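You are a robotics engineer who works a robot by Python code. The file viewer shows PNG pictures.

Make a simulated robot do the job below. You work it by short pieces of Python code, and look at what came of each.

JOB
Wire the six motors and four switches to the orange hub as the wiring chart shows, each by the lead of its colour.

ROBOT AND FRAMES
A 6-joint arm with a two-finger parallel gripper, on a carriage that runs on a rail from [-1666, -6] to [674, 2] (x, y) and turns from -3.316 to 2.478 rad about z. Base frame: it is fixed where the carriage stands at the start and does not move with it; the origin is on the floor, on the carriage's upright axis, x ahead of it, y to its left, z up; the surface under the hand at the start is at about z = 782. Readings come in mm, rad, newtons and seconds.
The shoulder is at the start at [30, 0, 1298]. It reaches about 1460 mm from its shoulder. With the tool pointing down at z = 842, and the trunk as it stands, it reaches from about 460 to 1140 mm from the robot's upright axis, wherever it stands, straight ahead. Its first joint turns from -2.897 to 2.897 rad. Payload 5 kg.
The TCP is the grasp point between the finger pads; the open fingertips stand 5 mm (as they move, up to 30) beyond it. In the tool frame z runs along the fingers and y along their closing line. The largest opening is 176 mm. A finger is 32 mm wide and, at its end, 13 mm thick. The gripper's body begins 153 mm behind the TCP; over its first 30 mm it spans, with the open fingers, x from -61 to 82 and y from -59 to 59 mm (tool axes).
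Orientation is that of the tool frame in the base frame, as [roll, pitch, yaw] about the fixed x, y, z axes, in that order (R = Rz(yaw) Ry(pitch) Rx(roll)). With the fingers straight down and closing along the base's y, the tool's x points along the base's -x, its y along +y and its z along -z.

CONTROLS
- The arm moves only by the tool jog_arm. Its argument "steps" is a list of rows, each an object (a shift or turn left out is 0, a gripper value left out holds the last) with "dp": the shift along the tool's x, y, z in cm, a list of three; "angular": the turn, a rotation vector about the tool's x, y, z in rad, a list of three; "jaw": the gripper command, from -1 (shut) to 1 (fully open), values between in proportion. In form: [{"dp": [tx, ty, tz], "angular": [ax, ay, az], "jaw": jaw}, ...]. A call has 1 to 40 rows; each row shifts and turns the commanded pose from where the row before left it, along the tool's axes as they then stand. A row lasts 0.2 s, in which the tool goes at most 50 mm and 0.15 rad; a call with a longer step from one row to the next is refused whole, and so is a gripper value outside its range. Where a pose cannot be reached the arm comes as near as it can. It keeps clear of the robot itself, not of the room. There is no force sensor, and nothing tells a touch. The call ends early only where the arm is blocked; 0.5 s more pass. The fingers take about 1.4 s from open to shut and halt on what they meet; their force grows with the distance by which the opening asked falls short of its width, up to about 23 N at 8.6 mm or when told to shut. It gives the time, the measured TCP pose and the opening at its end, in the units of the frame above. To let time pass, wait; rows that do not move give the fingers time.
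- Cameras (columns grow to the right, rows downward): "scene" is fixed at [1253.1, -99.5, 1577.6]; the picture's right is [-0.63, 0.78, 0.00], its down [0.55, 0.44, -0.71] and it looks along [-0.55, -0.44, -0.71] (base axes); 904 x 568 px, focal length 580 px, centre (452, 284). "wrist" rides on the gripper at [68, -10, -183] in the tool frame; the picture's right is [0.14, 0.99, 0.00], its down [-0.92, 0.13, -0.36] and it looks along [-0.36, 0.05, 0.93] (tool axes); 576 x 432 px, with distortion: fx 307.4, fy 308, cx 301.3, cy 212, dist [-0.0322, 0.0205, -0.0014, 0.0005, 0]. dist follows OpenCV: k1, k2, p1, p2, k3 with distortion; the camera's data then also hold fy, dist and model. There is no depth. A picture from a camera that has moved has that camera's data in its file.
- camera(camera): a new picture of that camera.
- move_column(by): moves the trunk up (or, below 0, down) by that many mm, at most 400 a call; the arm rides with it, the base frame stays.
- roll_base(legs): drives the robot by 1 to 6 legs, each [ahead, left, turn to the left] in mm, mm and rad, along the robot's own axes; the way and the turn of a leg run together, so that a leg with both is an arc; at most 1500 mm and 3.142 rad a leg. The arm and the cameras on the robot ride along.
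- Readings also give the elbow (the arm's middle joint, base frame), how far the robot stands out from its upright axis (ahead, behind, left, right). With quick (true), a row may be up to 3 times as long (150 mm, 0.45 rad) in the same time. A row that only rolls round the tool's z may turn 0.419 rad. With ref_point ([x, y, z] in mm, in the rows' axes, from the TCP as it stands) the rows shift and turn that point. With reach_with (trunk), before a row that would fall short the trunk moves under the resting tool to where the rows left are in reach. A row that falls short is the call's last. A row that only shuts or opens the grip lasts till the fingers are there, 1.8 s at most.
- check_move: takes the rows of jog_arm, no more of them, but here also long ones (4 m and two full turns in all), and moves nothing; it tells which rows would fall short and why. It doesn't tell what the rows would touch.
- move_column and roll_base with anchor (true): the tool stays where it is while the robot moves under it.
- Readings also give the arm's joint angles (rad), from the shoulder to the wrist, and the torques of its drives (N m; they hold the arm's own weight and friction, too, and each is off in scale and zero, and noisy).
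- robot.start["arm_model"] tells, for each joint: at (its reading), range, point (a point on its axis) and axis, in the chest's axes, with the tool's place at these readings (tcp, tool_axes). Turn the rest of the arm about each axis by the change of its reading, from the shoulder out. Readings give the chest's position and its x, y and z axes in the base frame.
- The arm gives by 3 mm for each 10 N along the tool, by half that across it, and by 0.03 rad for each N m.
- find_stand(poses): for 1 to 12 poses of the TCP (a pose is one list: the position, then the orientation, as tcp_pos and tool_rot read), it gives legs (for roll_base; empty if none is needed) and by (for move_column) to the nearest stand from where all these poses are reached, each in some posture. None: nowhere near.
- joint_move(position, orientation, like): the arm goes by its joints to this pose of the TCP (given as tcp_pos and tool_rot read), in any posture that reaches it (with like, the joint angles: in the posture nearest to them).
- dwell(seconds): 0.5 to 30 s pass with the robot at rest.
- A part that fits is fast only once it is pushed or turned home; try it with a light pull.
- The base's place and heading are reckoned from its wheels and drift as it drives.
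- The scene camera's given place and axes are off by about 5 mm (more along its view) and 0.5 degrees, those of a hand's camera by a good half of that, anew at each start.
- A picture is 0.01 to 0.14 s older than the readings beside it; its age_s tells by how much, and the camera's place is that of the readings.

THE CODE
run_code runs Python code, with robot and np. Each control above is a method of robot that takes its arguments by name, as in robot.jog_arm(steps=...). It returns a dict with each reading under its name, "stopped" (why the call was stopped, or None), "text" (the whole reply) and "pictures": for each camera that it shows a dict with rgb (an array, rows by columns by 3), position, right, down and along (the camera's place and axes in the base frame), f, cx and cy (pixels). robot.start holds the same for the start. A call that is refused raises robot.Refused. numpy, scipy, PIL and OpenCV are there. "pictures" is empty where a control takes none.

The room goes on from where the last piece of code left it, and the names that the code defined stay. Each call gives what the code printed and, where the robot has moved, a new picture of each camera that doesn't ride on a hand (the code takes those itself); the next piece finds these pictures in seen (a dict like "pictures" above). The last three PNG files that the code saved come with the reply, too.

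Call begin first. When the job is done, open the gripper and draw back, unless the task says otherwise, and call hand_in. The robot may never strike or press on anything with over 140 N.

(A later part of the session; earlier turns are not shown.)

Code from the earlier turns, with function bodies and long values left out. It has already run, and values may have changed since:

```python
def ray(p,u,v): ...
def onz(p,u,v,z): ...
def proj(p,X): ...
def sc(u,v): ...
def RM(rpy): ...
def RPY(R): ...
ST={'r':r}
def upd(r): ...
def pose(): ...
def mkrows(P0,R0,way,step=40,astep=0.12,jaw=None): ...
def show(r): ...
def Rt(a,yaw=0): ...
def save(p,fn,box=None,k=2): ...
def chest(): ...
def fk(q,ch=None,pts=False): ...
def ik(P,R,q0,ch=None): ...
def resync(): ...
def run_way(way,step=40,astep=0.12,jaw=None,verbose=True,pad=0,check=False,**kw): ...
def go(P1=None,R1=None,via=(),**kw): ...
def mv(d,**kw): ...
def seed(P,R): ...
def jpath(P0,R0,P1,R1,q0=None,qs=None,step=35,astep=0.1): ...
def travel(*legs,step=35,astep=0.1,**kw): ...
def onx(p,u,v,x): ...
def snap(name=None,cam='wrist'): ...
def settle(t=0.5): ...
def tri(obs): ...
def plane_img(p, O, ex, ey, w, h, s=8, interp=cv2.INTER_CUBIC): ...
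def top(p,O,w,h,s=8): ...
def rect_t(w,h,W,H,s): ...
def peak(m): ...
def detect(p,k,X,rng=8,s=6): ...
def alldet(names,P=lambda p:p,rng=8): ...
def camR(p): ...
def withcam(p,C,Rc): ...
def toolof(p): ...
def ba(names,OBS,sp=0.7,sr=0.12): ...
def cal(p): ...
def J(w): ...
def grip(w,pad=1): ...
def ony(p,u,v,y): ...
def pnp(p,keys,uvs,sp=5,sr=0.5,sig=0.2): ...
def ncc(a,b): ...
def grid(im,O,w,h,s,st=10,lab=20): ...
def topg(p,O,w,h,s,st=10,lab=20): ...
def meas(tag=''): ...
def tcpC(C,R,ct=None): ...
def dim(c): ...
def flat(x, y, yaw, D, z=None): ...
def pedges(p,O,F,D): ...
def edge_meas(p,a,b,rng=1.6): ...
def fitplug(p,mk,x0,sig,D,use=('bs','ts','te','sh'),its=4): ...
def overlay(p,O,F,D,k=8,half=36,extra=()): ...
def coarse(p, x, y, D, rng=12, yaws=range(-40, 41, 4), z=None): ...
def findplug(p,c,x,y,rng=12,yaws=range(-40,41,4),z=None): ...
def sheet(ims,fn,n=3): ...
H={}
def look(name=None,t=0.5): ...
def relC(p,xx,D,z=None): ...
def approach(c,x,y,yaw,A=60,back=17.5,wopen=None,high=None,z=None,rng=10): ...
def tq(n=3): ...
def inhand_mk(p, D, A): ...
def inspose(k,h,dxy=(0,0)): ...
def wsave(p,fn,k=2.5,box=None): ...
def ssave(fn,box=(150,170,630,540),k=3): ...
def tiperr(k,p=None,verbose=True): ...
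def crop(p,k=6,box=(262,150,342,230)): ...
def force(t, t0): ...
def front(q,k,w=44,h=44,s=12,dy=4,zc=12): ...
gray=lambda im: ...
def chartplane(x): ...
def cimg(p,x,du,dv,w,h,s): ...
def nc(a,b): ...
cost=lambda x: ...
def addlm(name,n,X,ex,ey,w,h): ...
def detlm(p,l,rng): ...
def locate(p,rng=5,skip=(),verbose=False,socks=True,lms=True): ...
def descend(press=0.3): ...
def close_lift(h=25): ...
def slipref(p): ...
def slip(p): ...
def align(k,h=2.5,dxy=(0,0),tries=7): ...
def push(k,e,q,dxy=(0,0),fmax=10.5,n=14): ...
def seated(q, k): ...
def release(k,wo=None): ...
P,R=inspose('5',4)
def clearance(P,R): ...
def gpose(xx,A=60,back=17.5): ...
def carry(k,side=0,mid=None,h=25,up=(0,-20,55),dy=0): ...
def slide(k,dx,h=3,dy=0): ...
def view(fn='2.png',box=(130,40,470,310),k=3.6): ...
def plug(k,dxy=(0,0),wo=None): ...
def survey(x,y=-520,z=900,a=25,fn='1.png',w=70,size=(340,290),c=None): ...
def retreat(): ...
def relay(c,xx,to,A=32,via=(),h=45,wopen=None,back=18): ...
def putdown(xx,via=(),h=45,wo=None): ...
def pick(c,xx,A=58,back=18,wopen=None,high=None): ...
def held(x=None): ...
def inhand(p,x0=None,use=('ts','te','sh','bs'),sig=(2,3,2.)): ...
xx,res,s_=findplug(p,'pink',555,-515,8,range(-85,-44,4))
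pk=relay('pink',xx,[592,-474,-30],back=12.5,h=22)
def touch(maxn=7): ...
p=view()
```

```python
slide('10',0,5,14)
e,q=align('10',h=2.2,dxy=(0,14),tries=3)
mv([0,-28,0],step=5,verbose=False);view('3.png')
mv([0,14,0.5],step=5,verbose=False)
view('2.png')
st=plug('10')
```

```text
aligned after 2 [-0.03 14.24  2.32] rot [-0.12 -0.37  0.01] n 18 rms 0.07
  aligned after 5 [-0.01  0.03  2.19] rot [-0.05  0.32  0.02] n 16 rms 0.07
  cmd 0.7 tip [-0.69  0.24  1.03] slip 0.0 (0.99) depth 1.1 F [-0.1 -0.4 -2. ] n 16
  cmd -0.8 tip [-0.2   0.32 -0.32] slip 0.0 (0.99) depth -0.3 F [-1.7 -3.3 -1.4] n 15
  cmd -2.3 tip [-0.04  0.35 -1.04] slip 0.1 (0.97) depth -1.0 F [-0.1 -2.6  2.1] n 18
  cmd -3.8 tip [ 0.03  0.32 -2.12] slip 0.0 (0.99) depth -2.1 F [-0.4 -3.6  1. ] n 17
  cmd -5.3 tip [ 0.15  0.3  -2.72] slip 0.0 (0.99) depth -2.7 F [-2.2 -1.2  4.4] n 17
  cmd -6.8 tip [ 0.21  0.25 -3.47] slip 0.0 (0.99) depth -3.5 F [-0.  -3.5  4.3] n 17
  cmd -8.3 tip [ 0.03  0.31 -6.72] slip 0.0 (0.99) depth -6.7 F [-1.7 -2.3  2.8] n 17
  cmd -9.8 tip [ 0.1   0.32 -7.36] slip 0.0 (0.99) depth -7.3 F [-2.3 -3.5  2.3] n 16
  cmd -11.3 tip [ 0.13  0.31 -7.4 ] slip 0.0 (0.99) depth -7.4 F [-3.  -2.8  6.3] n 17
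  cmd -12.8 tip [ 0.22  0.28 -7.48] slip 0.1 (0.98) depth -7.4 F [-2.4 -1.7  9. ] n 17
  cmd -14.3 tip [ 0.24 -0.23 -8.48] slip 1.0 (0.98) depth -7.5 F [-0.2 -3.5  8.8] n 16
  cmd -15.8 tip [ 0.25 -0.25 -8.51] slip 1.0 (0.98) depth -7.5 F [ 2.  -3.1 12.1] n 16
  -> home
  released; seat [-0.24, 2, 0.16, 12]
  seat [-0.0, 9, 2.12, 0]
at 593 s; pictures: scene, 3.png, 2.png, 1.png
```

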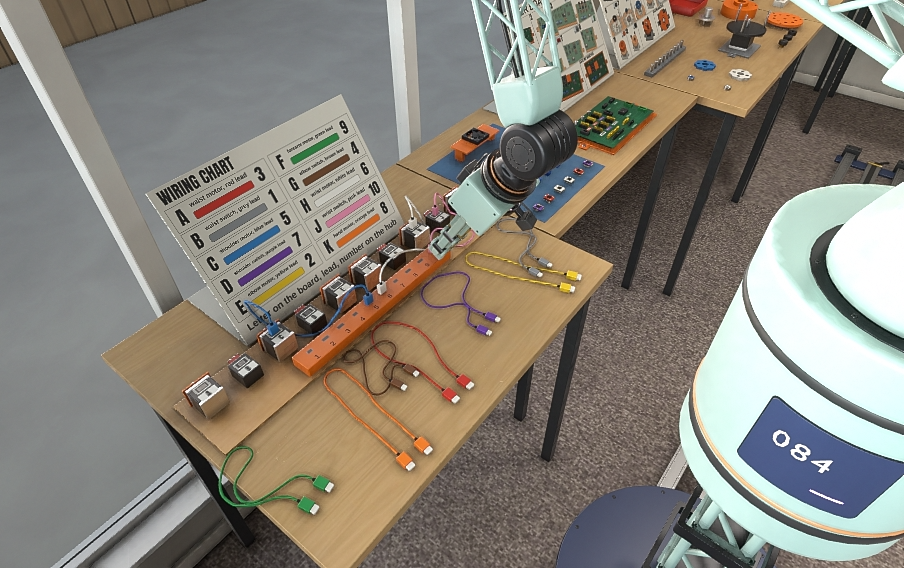

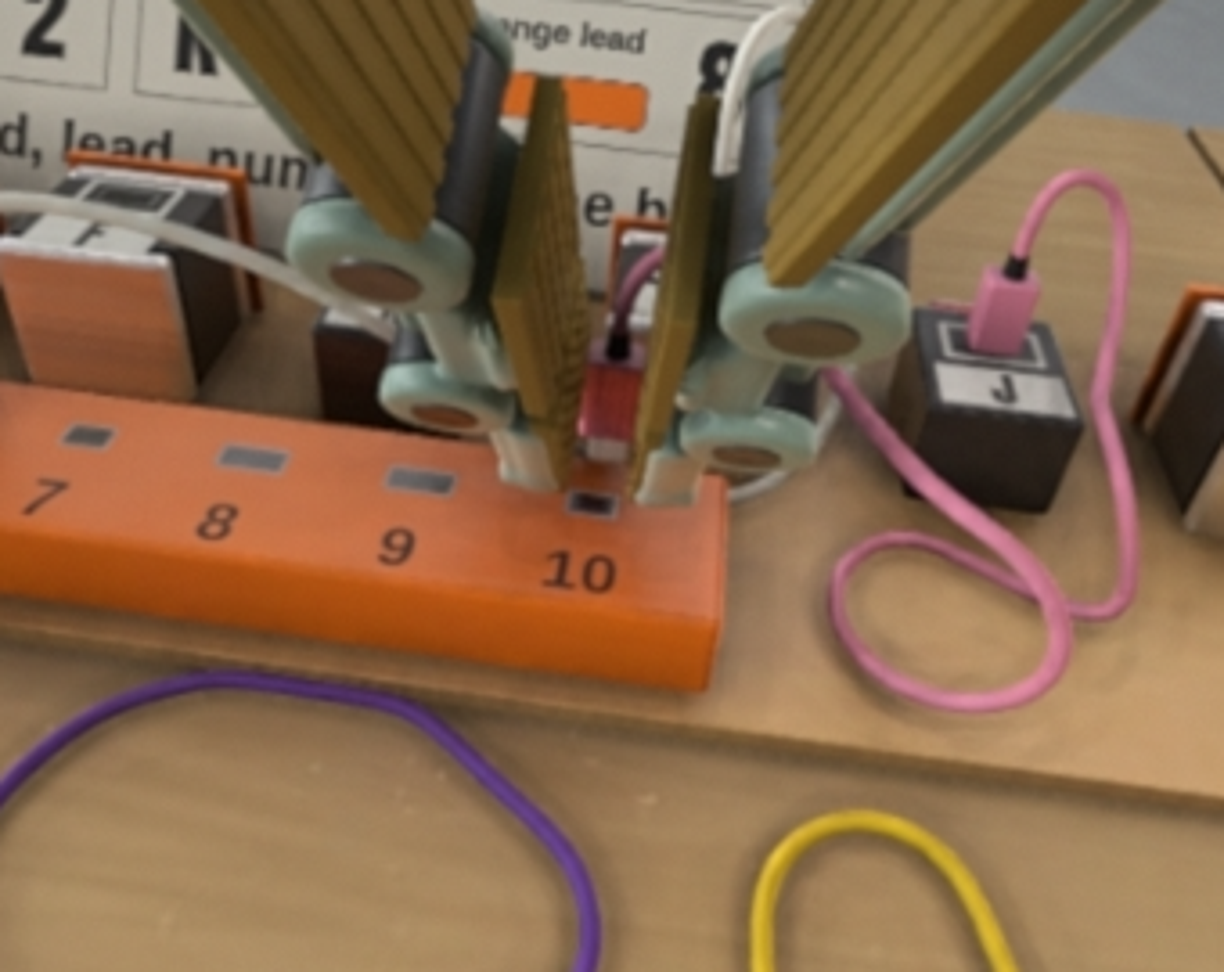

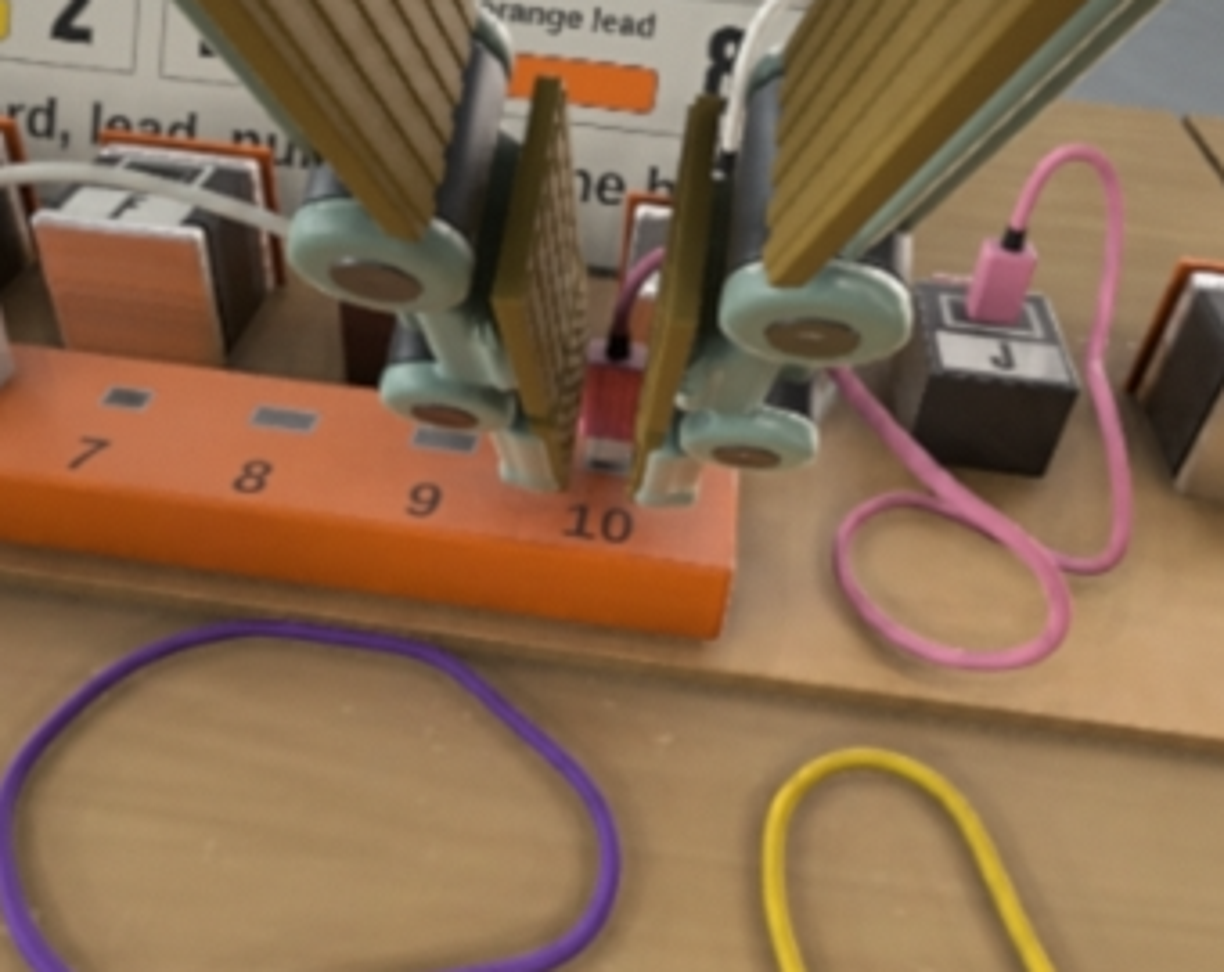

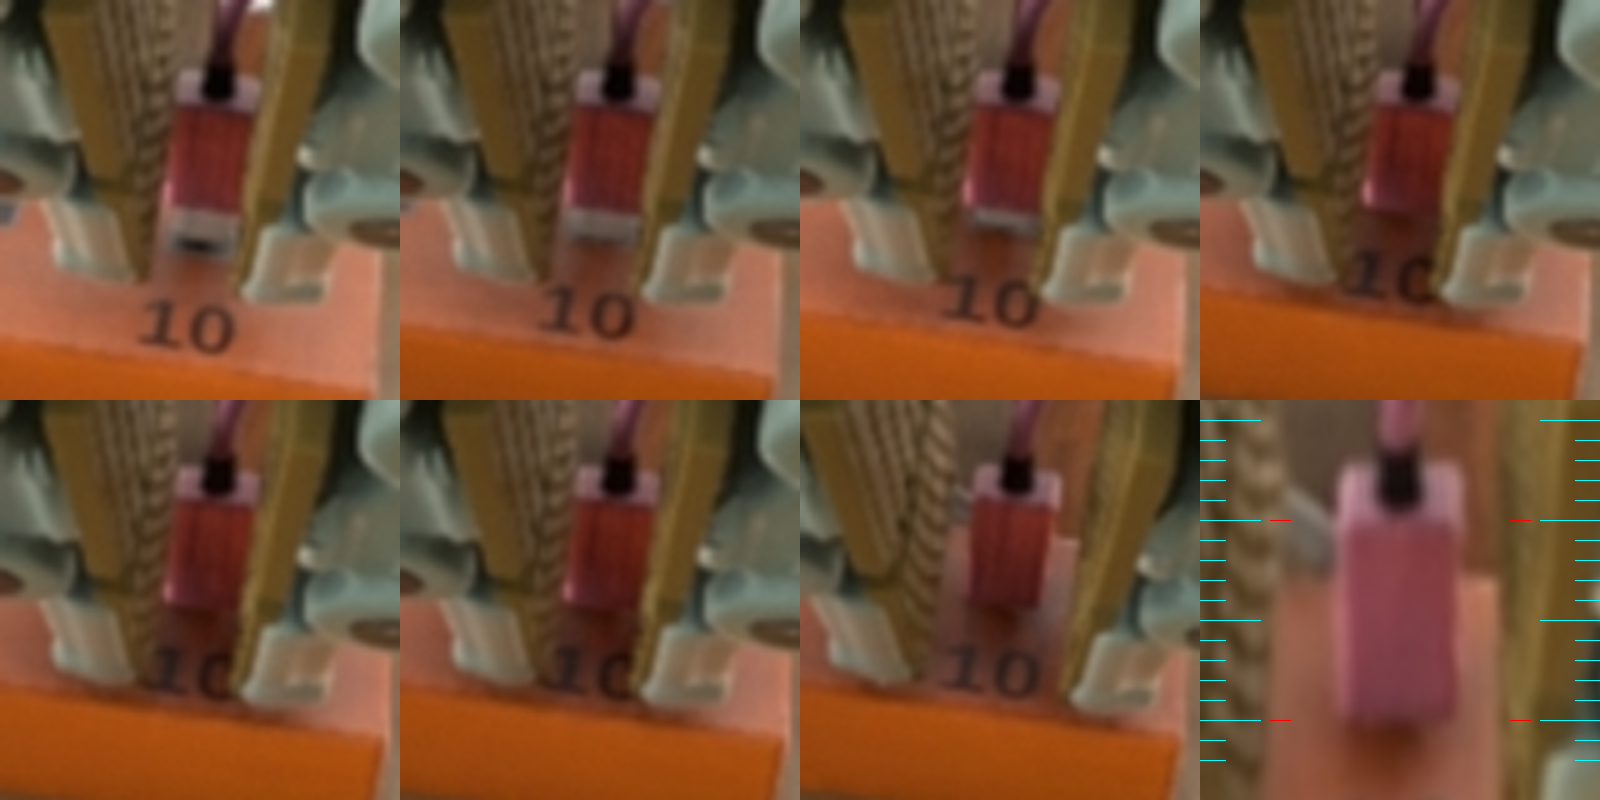

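```python
retreat()
p=survey(700,w=176)
pa=findplug(p,'purple',651,-490)[0];pb=findplug(p,'purple',686,-483)[0];print(pa,pb)
for xx in(pa,pb): print(clearance(*gpose(xx,56,18.5)),clearance(*gpose(xx,58,18)))
```

```text
[ 650.2  -487.39    8.91] [ 685.37 -480.91    8.28]
{'hub': 36, 'dev': 37, 'plug': 15, 'chart': 28} {'hub': 30, 'dev': 31, 'plug': 10, 'chart': 17}
{'hub': 36, 'dev': 39, 'plug': 15, 'chart': 33} {'hub': 30, 'dev': 32, 'plug': 10, 'chart': 22}
at 599 s; pictures: scene, 1.png
```

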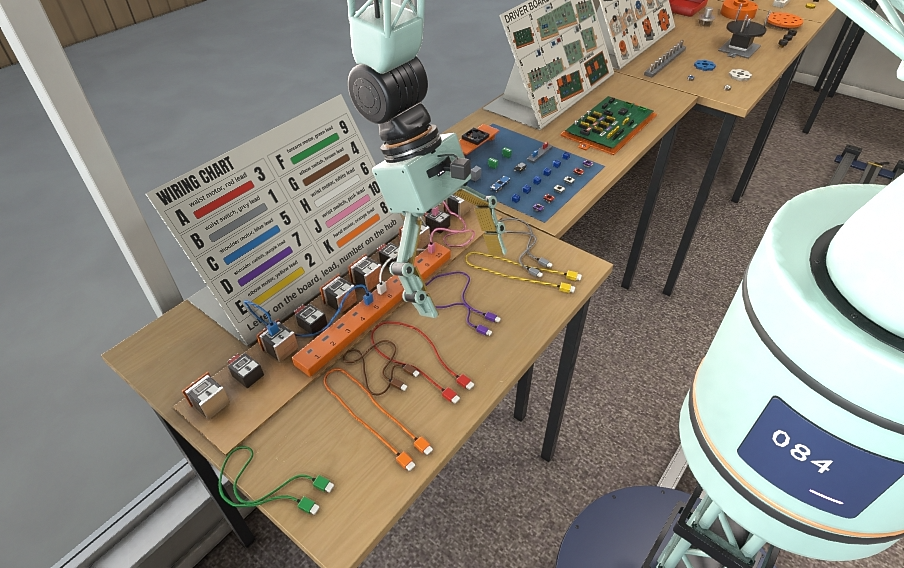

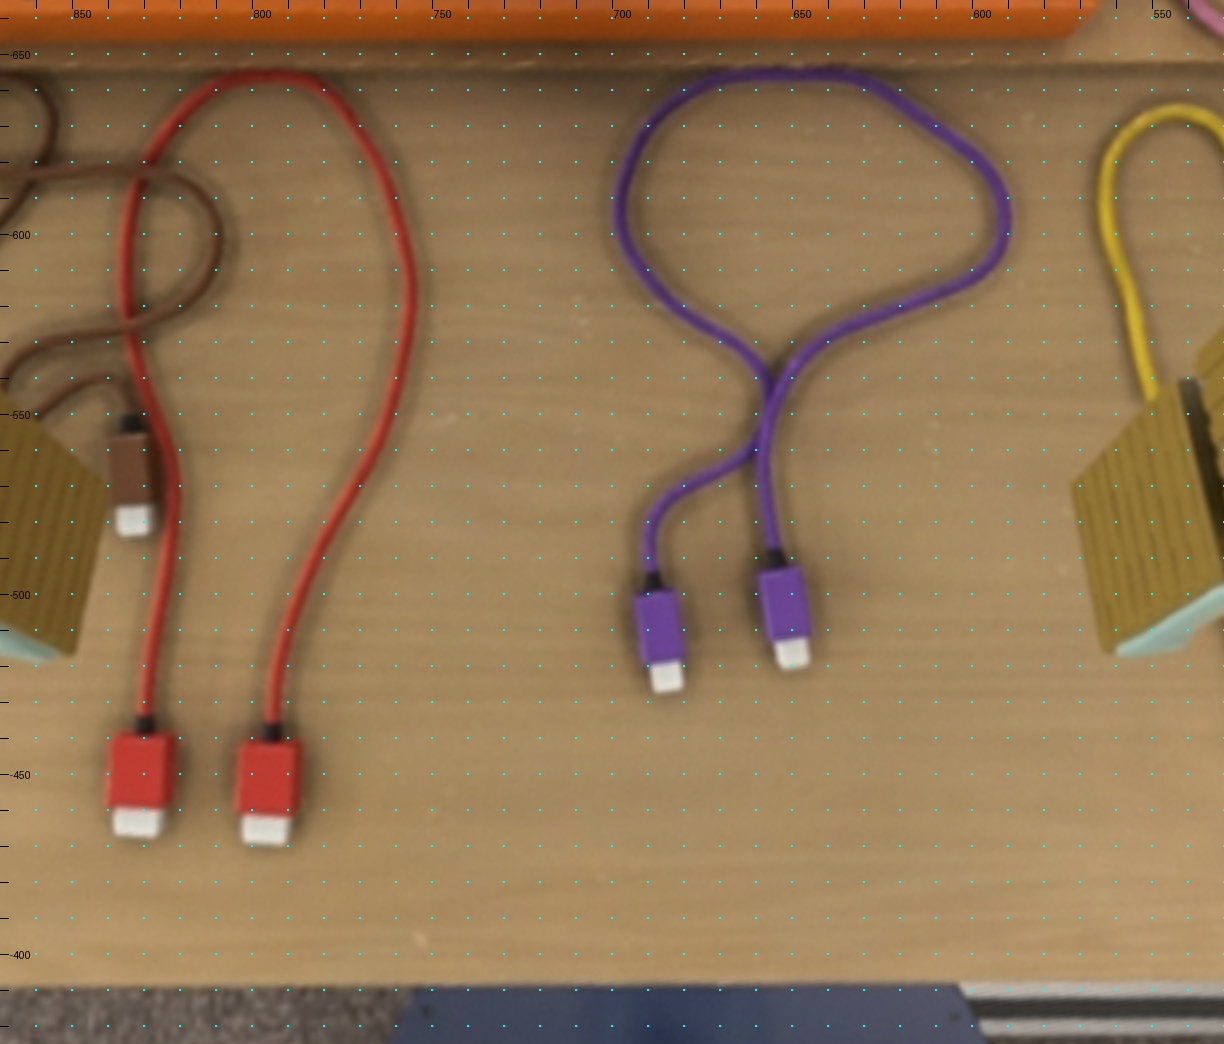

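```python
pa=relay('purple',pa,[632,-425,8],h=18)
pick('purple',pa)
carry('7',side=-35,mid=[665,-580,925],h=24,dy=6,up=(0,0,60))
p=view();ssave('3.png');print(inhand(p)[:2])
```

```text
plug [ 649.47 -488.08    9.49] score 1.05 res [0.4, 0.24, 0.0, -0.02, 0.02, -0.16, -0.2, 0.01, -0.1, 0.12] relC (array([  2.24, -16.87,  33.25]), np.float64(-0.6078433969635008))
  plug [ 649.93 -488.7    10.11] C rel [ -0.23 -17.57  12.23] yaw err -0.6
  plug [ 650.44 -488.76    9.41] C rel [  1.17 -18.81   3.11] yaw err 0.5
  touch after 1 F [ 0.1 -0.5  3.1]
  down: plug [ 650.39 -488.38    9.34] C rel [  0.27 -17.24   0.23] in hand [-0.22 17.17 -0.11]
  shut w 12.1 [ 0.   17.23  0.08]
  lifted w 12.1 [-0.   17.23  0.01] [-0.02, -0.56, 0.08, 0.01, 0.11, 0.69, 0.27, 0.08, 0.07, 0.06]
  laid [ 628.52 -428.42   16.52] score 1.28
clear {'hub': 36, 'dev': 64, 'plug': 41, 'chart': 76}
plug [ 629.15 -429.15   16.33] score 1.14 res [0.04, 0.36, 0.18, 0.07, -0.16, -0.11, -0.1, -0.08, -0.16, 0.07] relC (array([  1.24, -15.97,  33.87]), np.float64(0.26495802036216415))
  plug [ 628.69 -430.24   17.77] C rel [  0.9  -16.53  10.71] yaw err -1.2
  plug [ 628.99 -431.23   17.29] C rel [  0.16 -18.01   2.63] yaw err 0.3
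  touch after 3 F [0.7 0.5 5.5]
  down: plug [ 629.88 -430.48   17.03] C rel [  1.01 -19.03  -0.85] in hand [-0.79 19.75 -0.52]
  shut w 12.0 [ 0.06 18.21  0.1 ]
  lifted w 12.0 [ 0.09 20.58  0.03] [-0.09, 0.08, 0.11, -0.17, 0.1, -0.59, -0.37, -0.36, 0.06]
(array([ 0.08, 21.33, -0.04]), [('bs', 0.26), ('bs', -0.82), ('te', -1.1), ('sh', 0.55), ('bs', 0.78), ('bs', -0.89), ('ts', -0.53), ('te', 0.9), ('sh', -0.58)])
at 642 s; pictures: scene, 1.png, 2.png, 3.png
```

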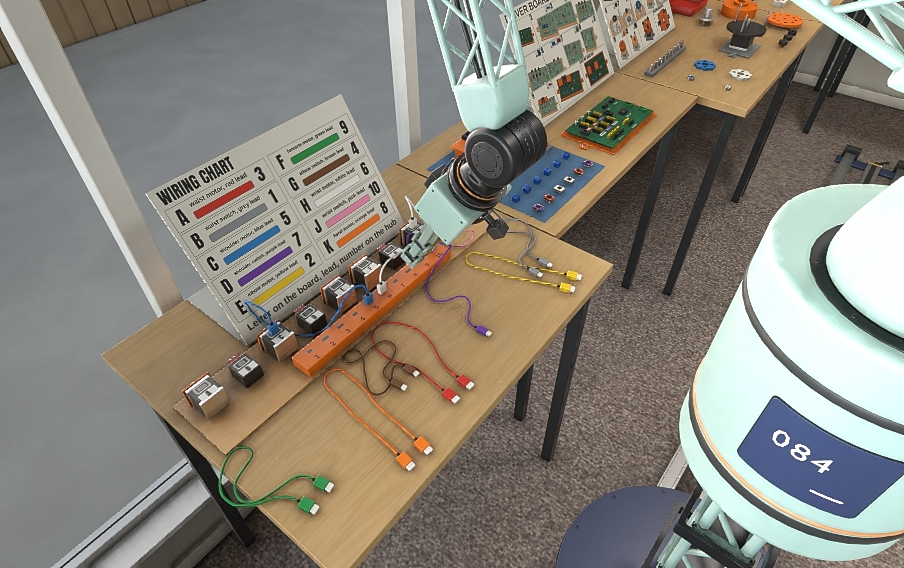

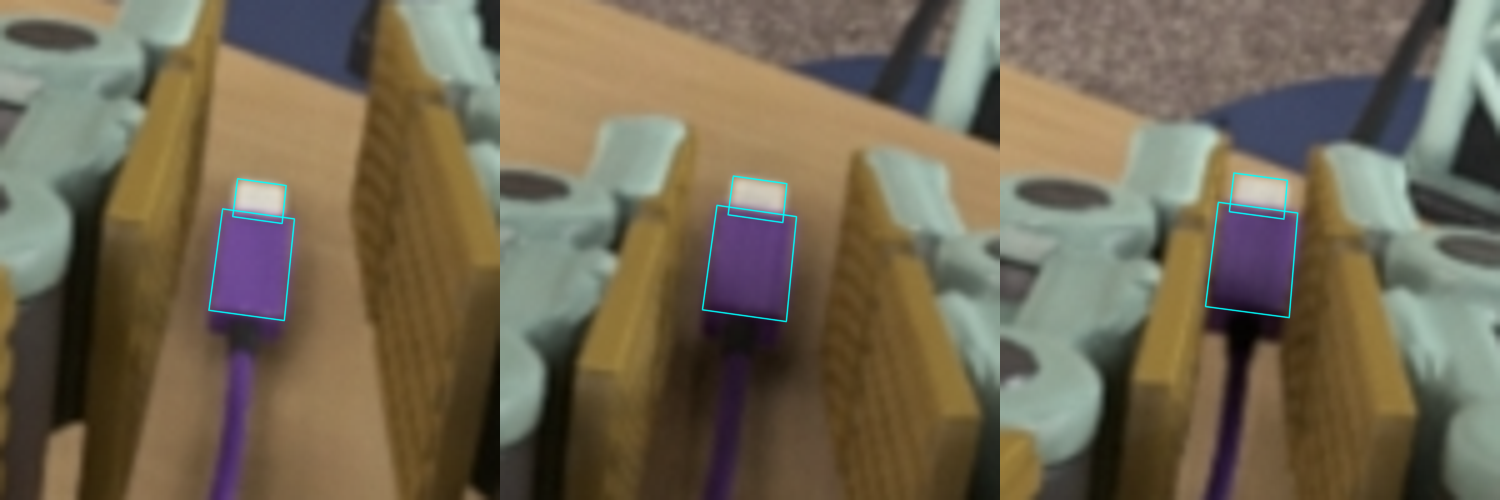

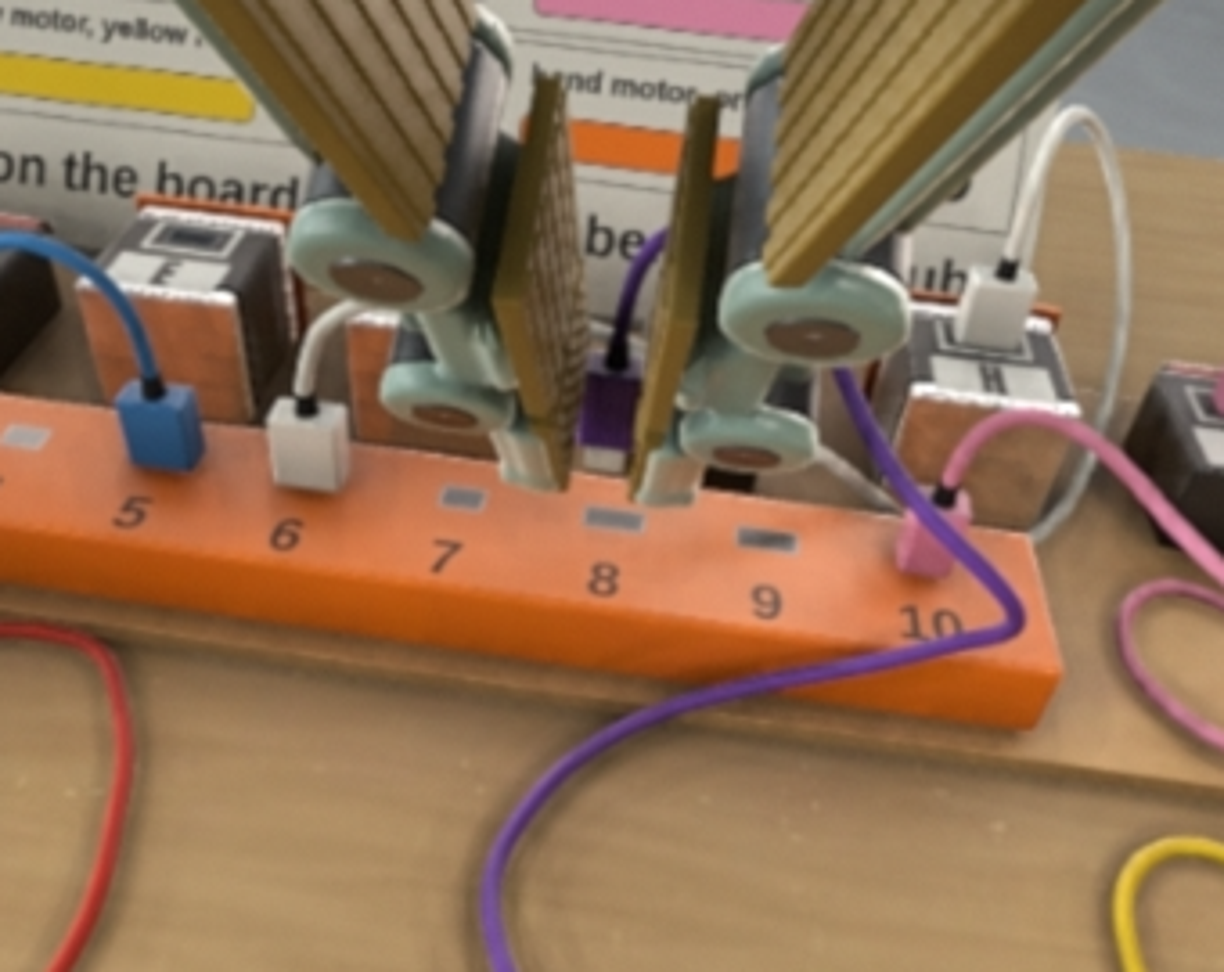

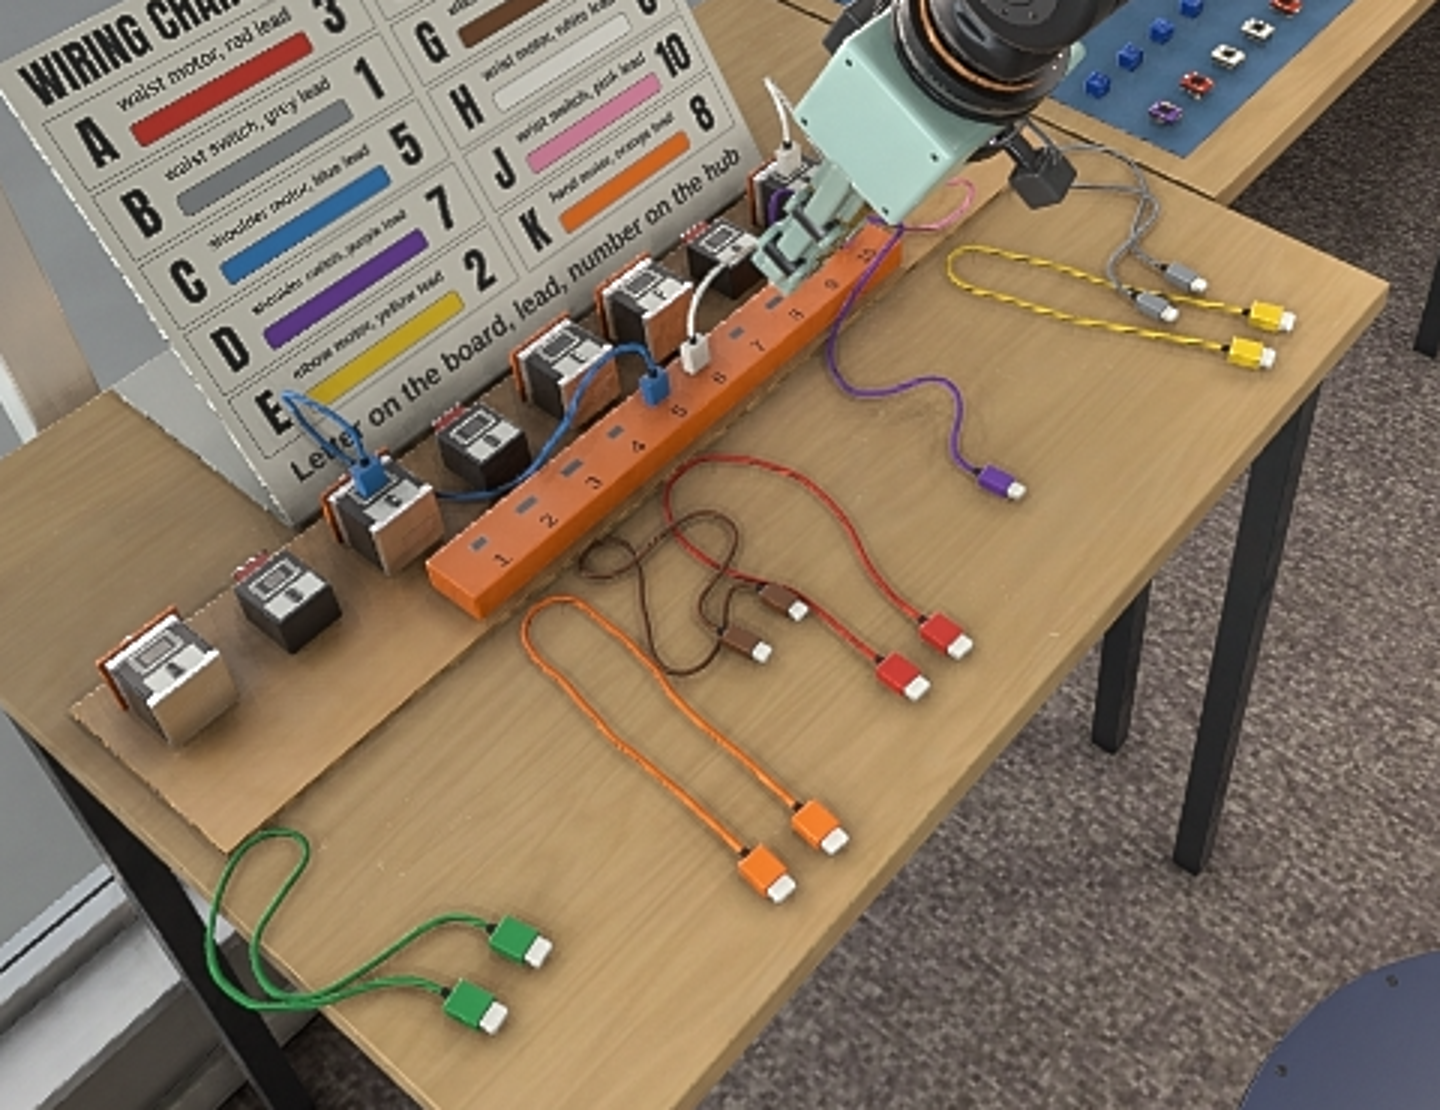

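```python
ims=[]
for pp in (H['pdown'],H['ref'],p):
    for u0 in (20,21.5,23):
        mk=inhand_mk(pp,H['D'],H['A']);x,res=fitplug(pp,mk,[0,u0,0],np.array([.06 if pp is not H['pdown'] else 2,3,.25]),H['D'],use=('te','sh'));print(u0,x,res)
    ims.append(overlay(pp,*mk([x[0],21,0]),H['D'],k=10,half=25))
ims+=[crop(pp,10,(277,165,327,215))[::-1,::-1] for pp in (H['pdown'],H['ref'],p)]
sheet(ims,'1.png')
```

```text
20 [-0.   19.75 -0.  ] [('te', 0.11), ('sh', -0.15), ('te', -0.19), ('sh', 0.1)]
21.5 [-0.   19.75 -0.  ] [('te', 0.12), ('sh', -0.15), ('te', -0.19), ('sh', 0.1)]
23 [ 0. 23.  0.] []
20 [ 0.   20.58 -0.01] [('te', 0.11), ('sh', -0.17), ('te', -0.36), ('sh', 0.06)]
21.5 [-0.   20.58 -0.01] [('te', 0.11), ('sh', -0.16), ('te', -0.36), ('sh', 0.06)]
23 [ 0.   23.94 -0.02] [('te', -0.39), ('te', -0.37)]
20 [ 0.   20.76 -0.  ] [('sh', -0.01), ('sh', -0.01)]
21.5 [ 0.   21.35 -0.  ] [('te', -1.09), ('sh', 0.57), ('te', 0.88), ('sh', -0.6)]
23 [-0.   22.39 -0.01] [('te', -0.1), ('te', -0.1)]
at 642 s; pictures: 1.png
```

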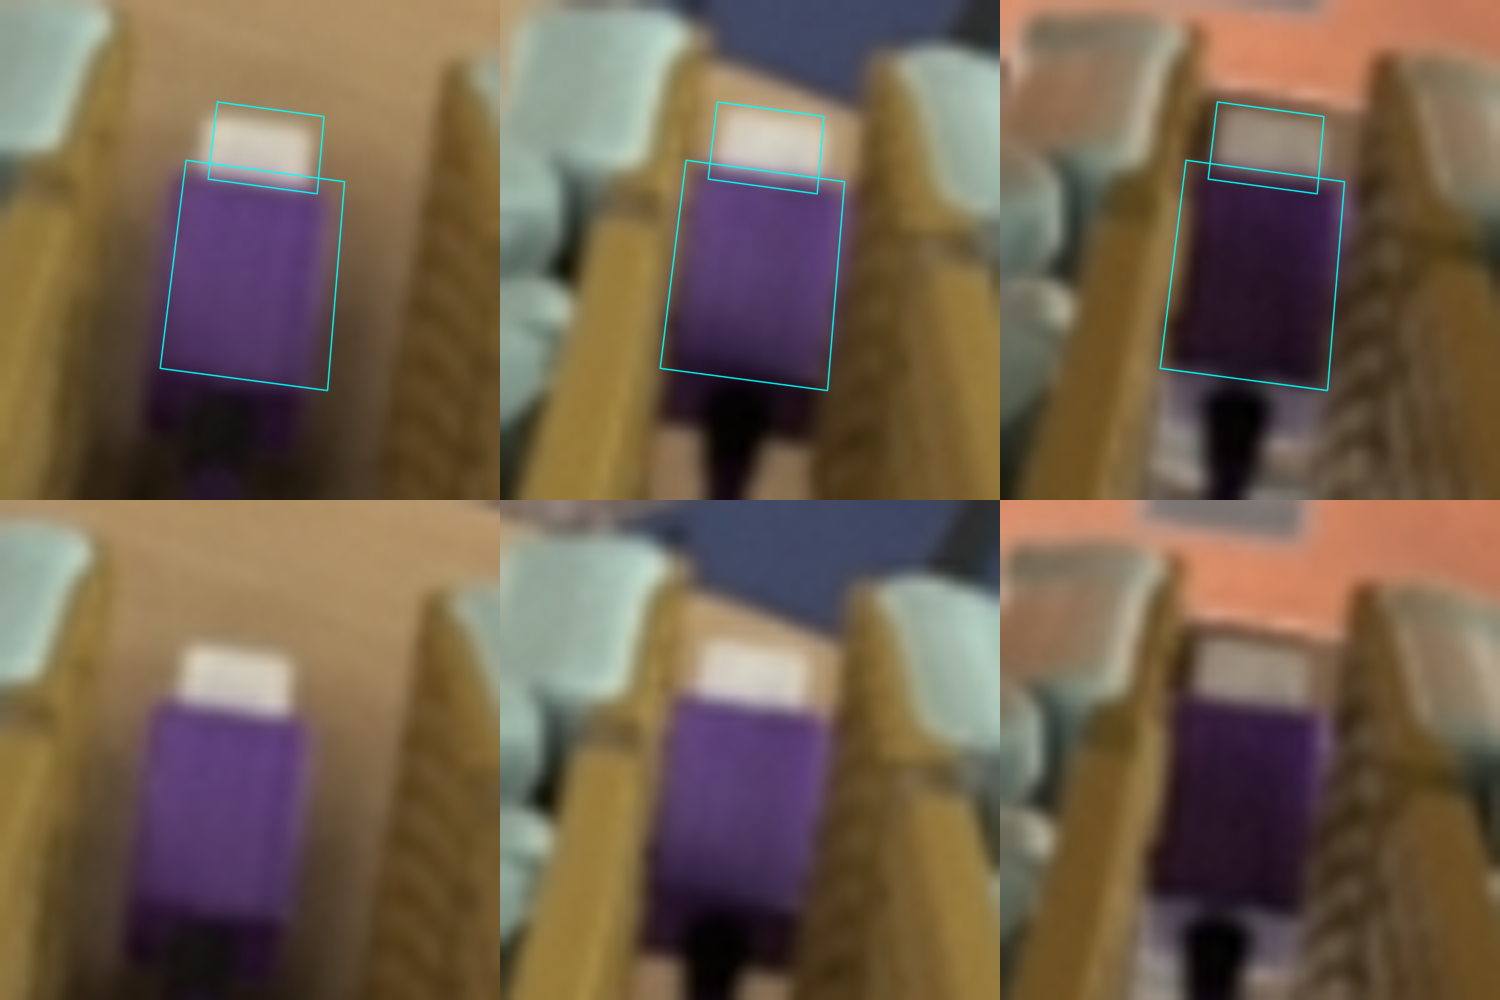

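```python
H['ih']=np.array([0,20.65,0])
def close_lift(h=25):
    x0=inhand(H['pdown'])[0] if 'xd' not in H else H['xd']
    w=grip(0,2);p=look();x,res,im1=inhand(p,[0,x0[1]+.7,0]);print('  shut w',w,x)
    mv([0,0,h],step=8,verbose=False)
    p=look();x,res,im2=inhand(p,x);print('  lifted w',ST['r']['width'],x,[r[1] for r in res])
    H['ih']=x;H['ims']+=[im2];H['ref']=p
_descend=descend
def descend(*a,**k):
    x=_descend(*a,**k);H['xd']=x;return x
slide('7',-30,6);slide('7',0,4)
view('2.png')
st=plug('7')
```

```text
aligned after 2 [-0.2   0.26  2.51] rot [-0.05  0.14 -0.28] n 17 rms 0.07
  cmd 1.0 tip [-0.19  0.31  1.52] slip 0.1 (0.99) depth 1.7 F [0.1 0.8 0.7] n 18
  cmd -0.5 tip [-0.2   0.23  0.46] slip 0.0 (0.98) depth 0.5 F [ 0.  -2.1 -2.1] n 17
  cmd -2.0 tip [ 0.02  0.19 -0.83] slip 0.1 (0.98) depth -0.8 F [-1.   3.   4.2] n 17
  cmd -3.5 tip [-0.02  0.14 -1.17] slip 0.2 (0.99) depth -1.0 F [1.1 3.1 5.4] n 17
  cmd -5.0 tip [-0.07  0.14 -1.71] slip 0.0 (0.99) depth -1.7 F [-0.8  3.5  8.9] n 17
  cmd -6.5 tip [-0.26  0.13 -2.78] slip 0.2 (0.99) depth -2.6 F [-1.1  0.6  6.2] n 18
  cmd -8.0 tip [-0.25  0.1  -4.9 ] slip 0.2 (0.98) depth -4.7 F [-0.9  2.2  8.4] n 16
  cmd -9.5 tip [-0.24  0.08 -6.04] slip 0.2 (0.98) depth -5.9 F [-1.  -0.1  4.2] n 17
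  cmd -11.0 tip [-0.24  0.11 -7.25] slip 0.0 (0.97) depth -7.2 F [-1.  -0.8  3.7] n 17
  cmd -12.5 tip [ 0.03  0.11 -7.53] slip 0.2 (0.96) depth -7.3 F [-0.1 -0.3  9.5] n 17
  cmd -14.0 tip [ 0.09  0.12 -7.62] slip 0.2 (0.97) depth -7.4 F [ 2.5 -0.6 10.5] n 17
  -> home
  released; seat [-0.03, 8, 0.35, 11]
  seat [-0.24, 16, 1.95, 8]
at 670 s; pictures: scene, 2.png, 1.png
```

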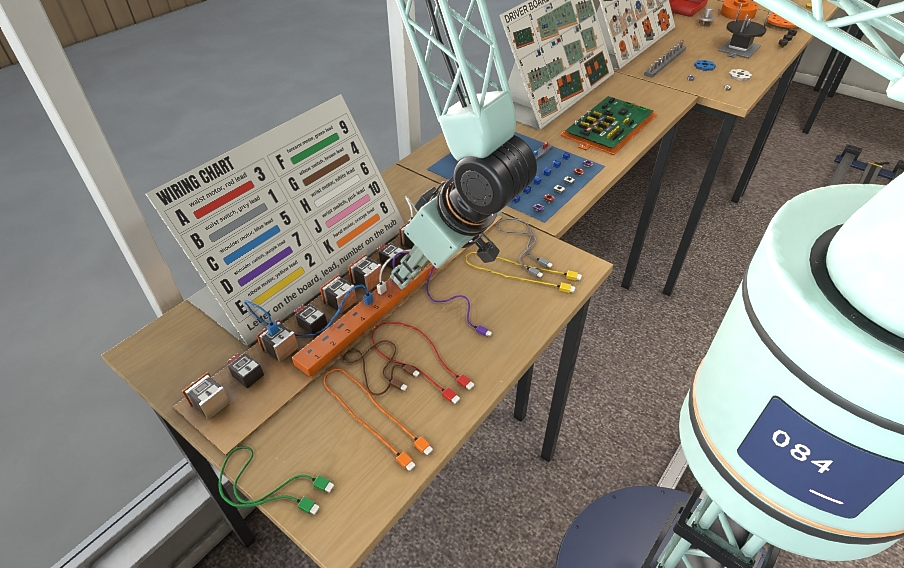

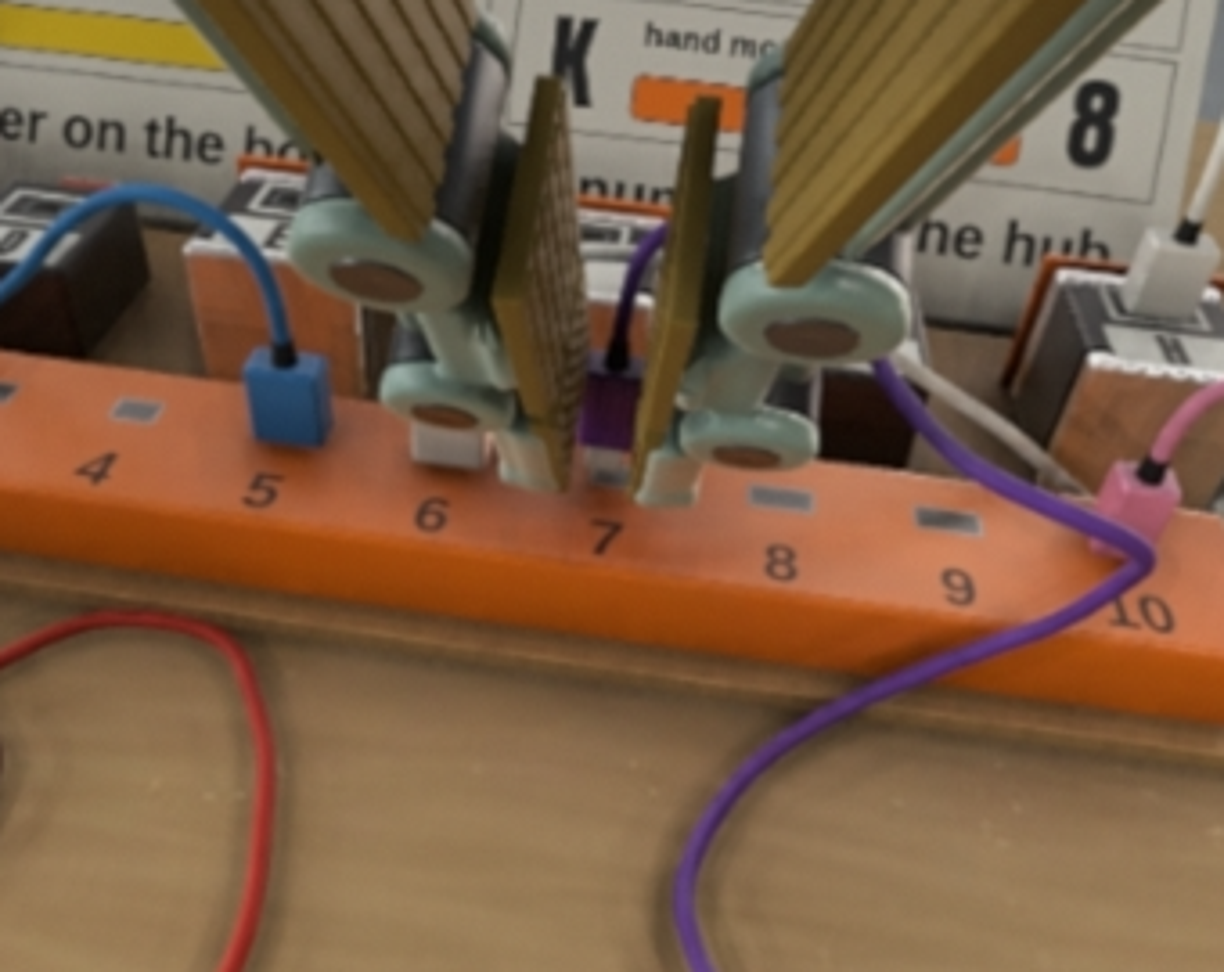

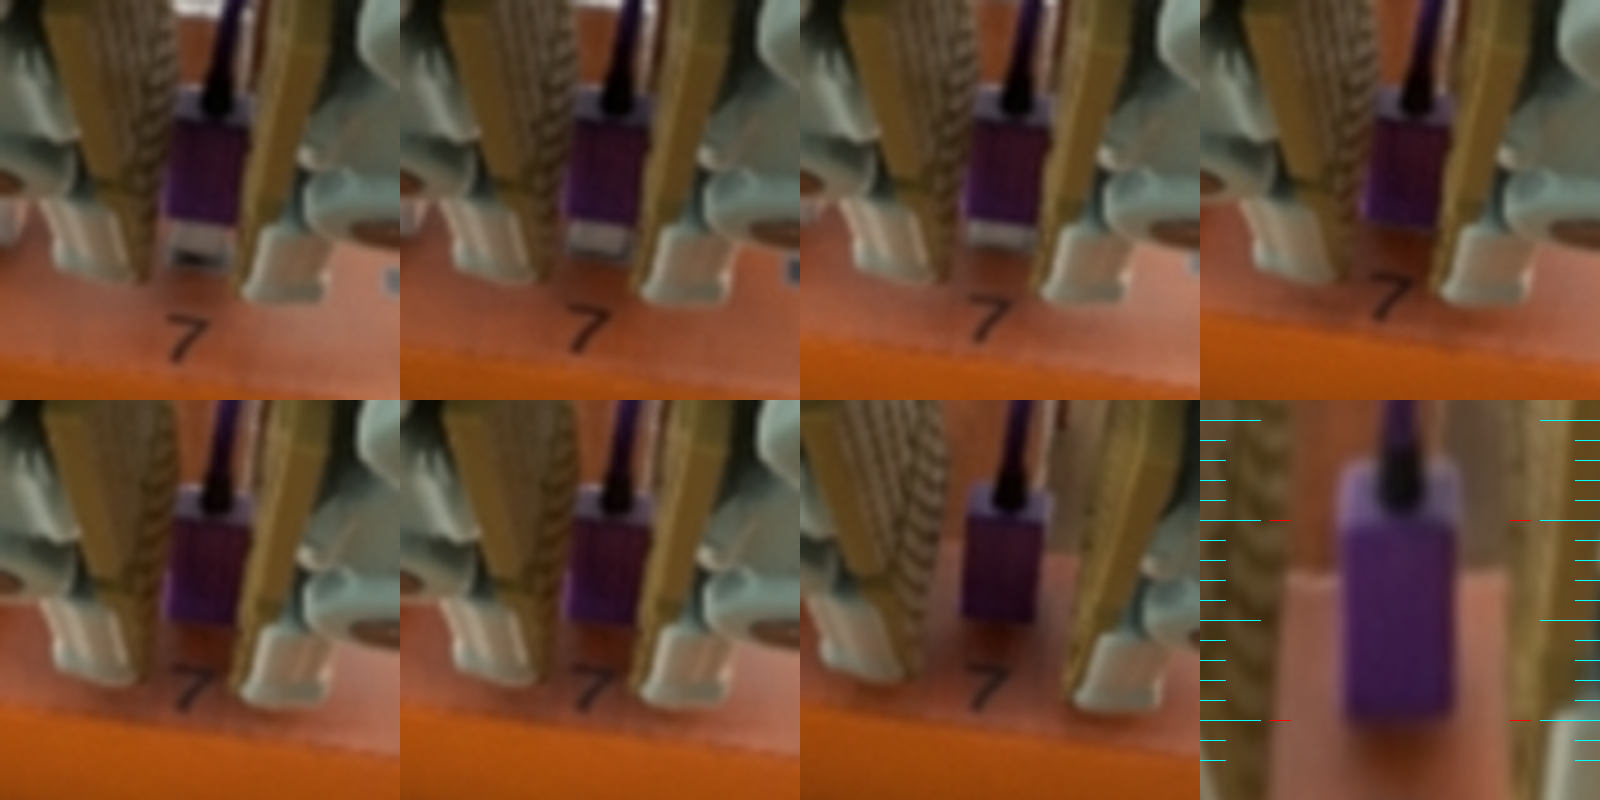

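```python
retreat()
p=survey(700,w=120)
pb,res,s_=findplug(p,'purple',686,-483,15,range(-40,61,4));print(pb,s_);assert s_>0.9
pb=relay('purple',pb,[690,-432,8],h=15)
pick('purple',pb)
mv([0,-20,70],step=20,verbose=False)
P,R=inspose('D',28,(0,4))
travel(([740,-600,1040],Rt(10)),([830,-690,1060],R),step=25,astep=0.08)
ssave('2.png')
travel((P+[15,0,70],R),(P,R),step=15)
p=view('3.png');print(inhand(p)[:2])
```

```text
[ 687.09 -481.95    5.09] 1.2879071
plug [ 687.17 -481.96    5.06] score 1.12 res [0.08, 0.11, 0.02, 0.03, 0.06, 0.0, -0.09, -0.02, 0.05, 0.03] relC (array([  0.94, -16.89,  32.45]), np.float64(0.009002877309519356))
  plug [ 687.17 -482.7     5.56] C rel [  0.06 -18.43  11.84] yaw err -0.5
  plug [ 687.21 -483.29    4.4 ] C rel [  0.79 -17.84   2.95] yaw err 1.1
  touch after 0 F [1.9 0.4 2.5]
  down: plug [ 687.44 -481.93    4.03] C rel [  0.7  -16.91   0.48] in hand [-0.56 16.78 -0.39]
  shut w 12.0 [-0.01 16.91  0.08]
  lifted w 12.0 [ 0.   16.89  0.08] [-0.14, -0.55, 0.07, -0.09, -0.01, 0.72, 0.93, 0.2, 0.01, -0.07]
  laid [ 708. -450.   80.] score 0.03
clear {'hub': 114, 'dev': 173, 'plug': 166, 'chart': 245}
plug [ 698.17 -459.65   64.3 ] score 0.04 res [-0.01] relC (array([ 18.01, -25.  ,  31.35]), np.float64(15.812105197971409))
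  plug [ 698.17 -459.65   64.3 ] C rel [  0.92 -17.33  11.74] yaw err 0.1
  plug [ 698.17 -459.65   64.3 ] C rel [  1.39 -17.14   4.22] yaw err 0.1
  touch after 3 F [-1.5  1.1  2.7]
  down: plug [ 698.17 -459.65   64.3 ] C rel [  0.01 -18.28  -0.63] in hand [ 0. 18.  0.]
  shut w 0.2 [-0.02 16.6  -0.12]
  lifted w 0.2 [-0.01 16.59 -0.09] [-0.94, -0.13, 0.63, -0.13]
Traceback (most recent call last):
  File "code58", line 6, in <module>
    pick('purple',pb)
    ~~~~^^^^^^^^^^^^^
  File "code47", line 18, in pick
    close_lift();sheet(H['ims'],'1.png',3);assert abs(ST['r']['width']-H['D']['W'])<1.0
                                                  ^^^^^^^^^^^^^^^^^^^^^^^^^^^^^^^^^^^^^
AssertionError
at 713 s; pictures: scene, 1.png
```

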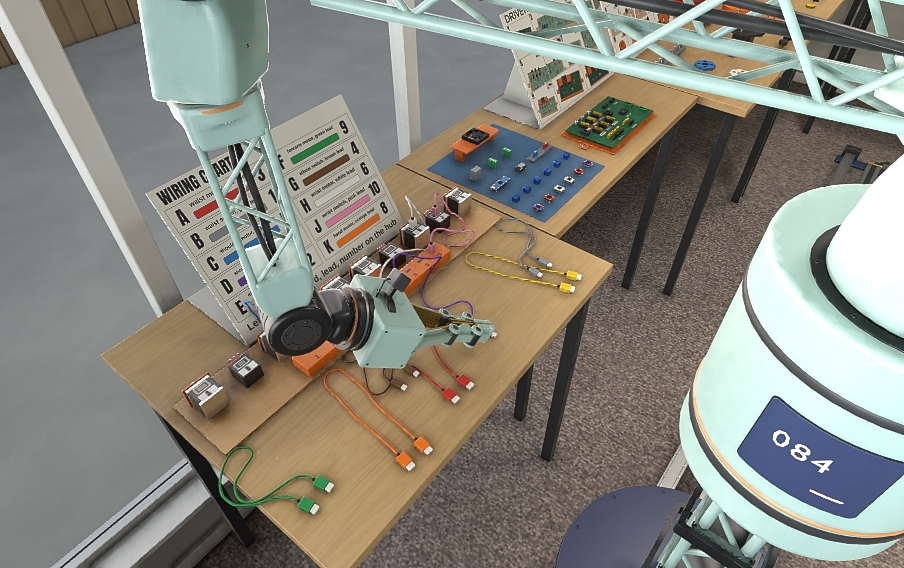

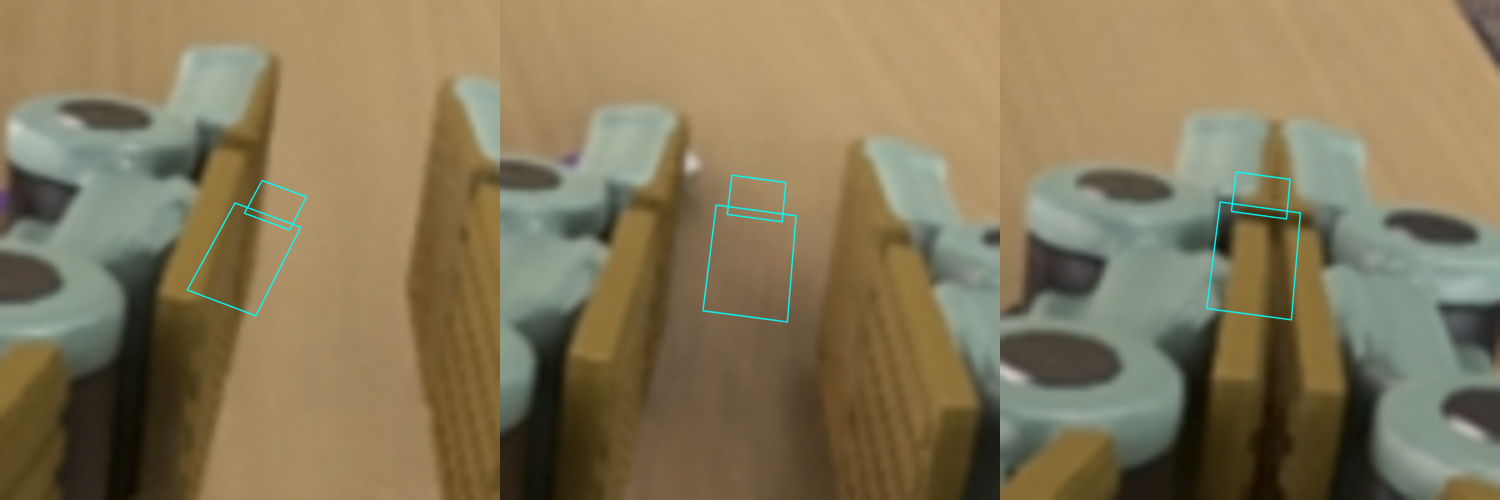

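```python
_approach=approach
def findplug(p,c,x,y,rng=12,yaws=range(-40,41,4),z=None,need=0.65):
    D=dim(c);b=coarse(p,x,y,D,rng,yaws,z)
    if b[0]<need:
        wsave(p,'2.png');raise RuntimeError('plug not found %s'%(b,))
    xx,res=fitplug(p,lambda x:flat(*x,D,z),b[1:],np.array([3,3,8]),D)
    return xx,res,b[0]
mv([0,0,60],step=20,verbose=False)
p=survey(700,y=-540,w=176,c=[700,-550,789],size=(340,330))
```

```text
at 718 s; pictures: scene, 1.png
```

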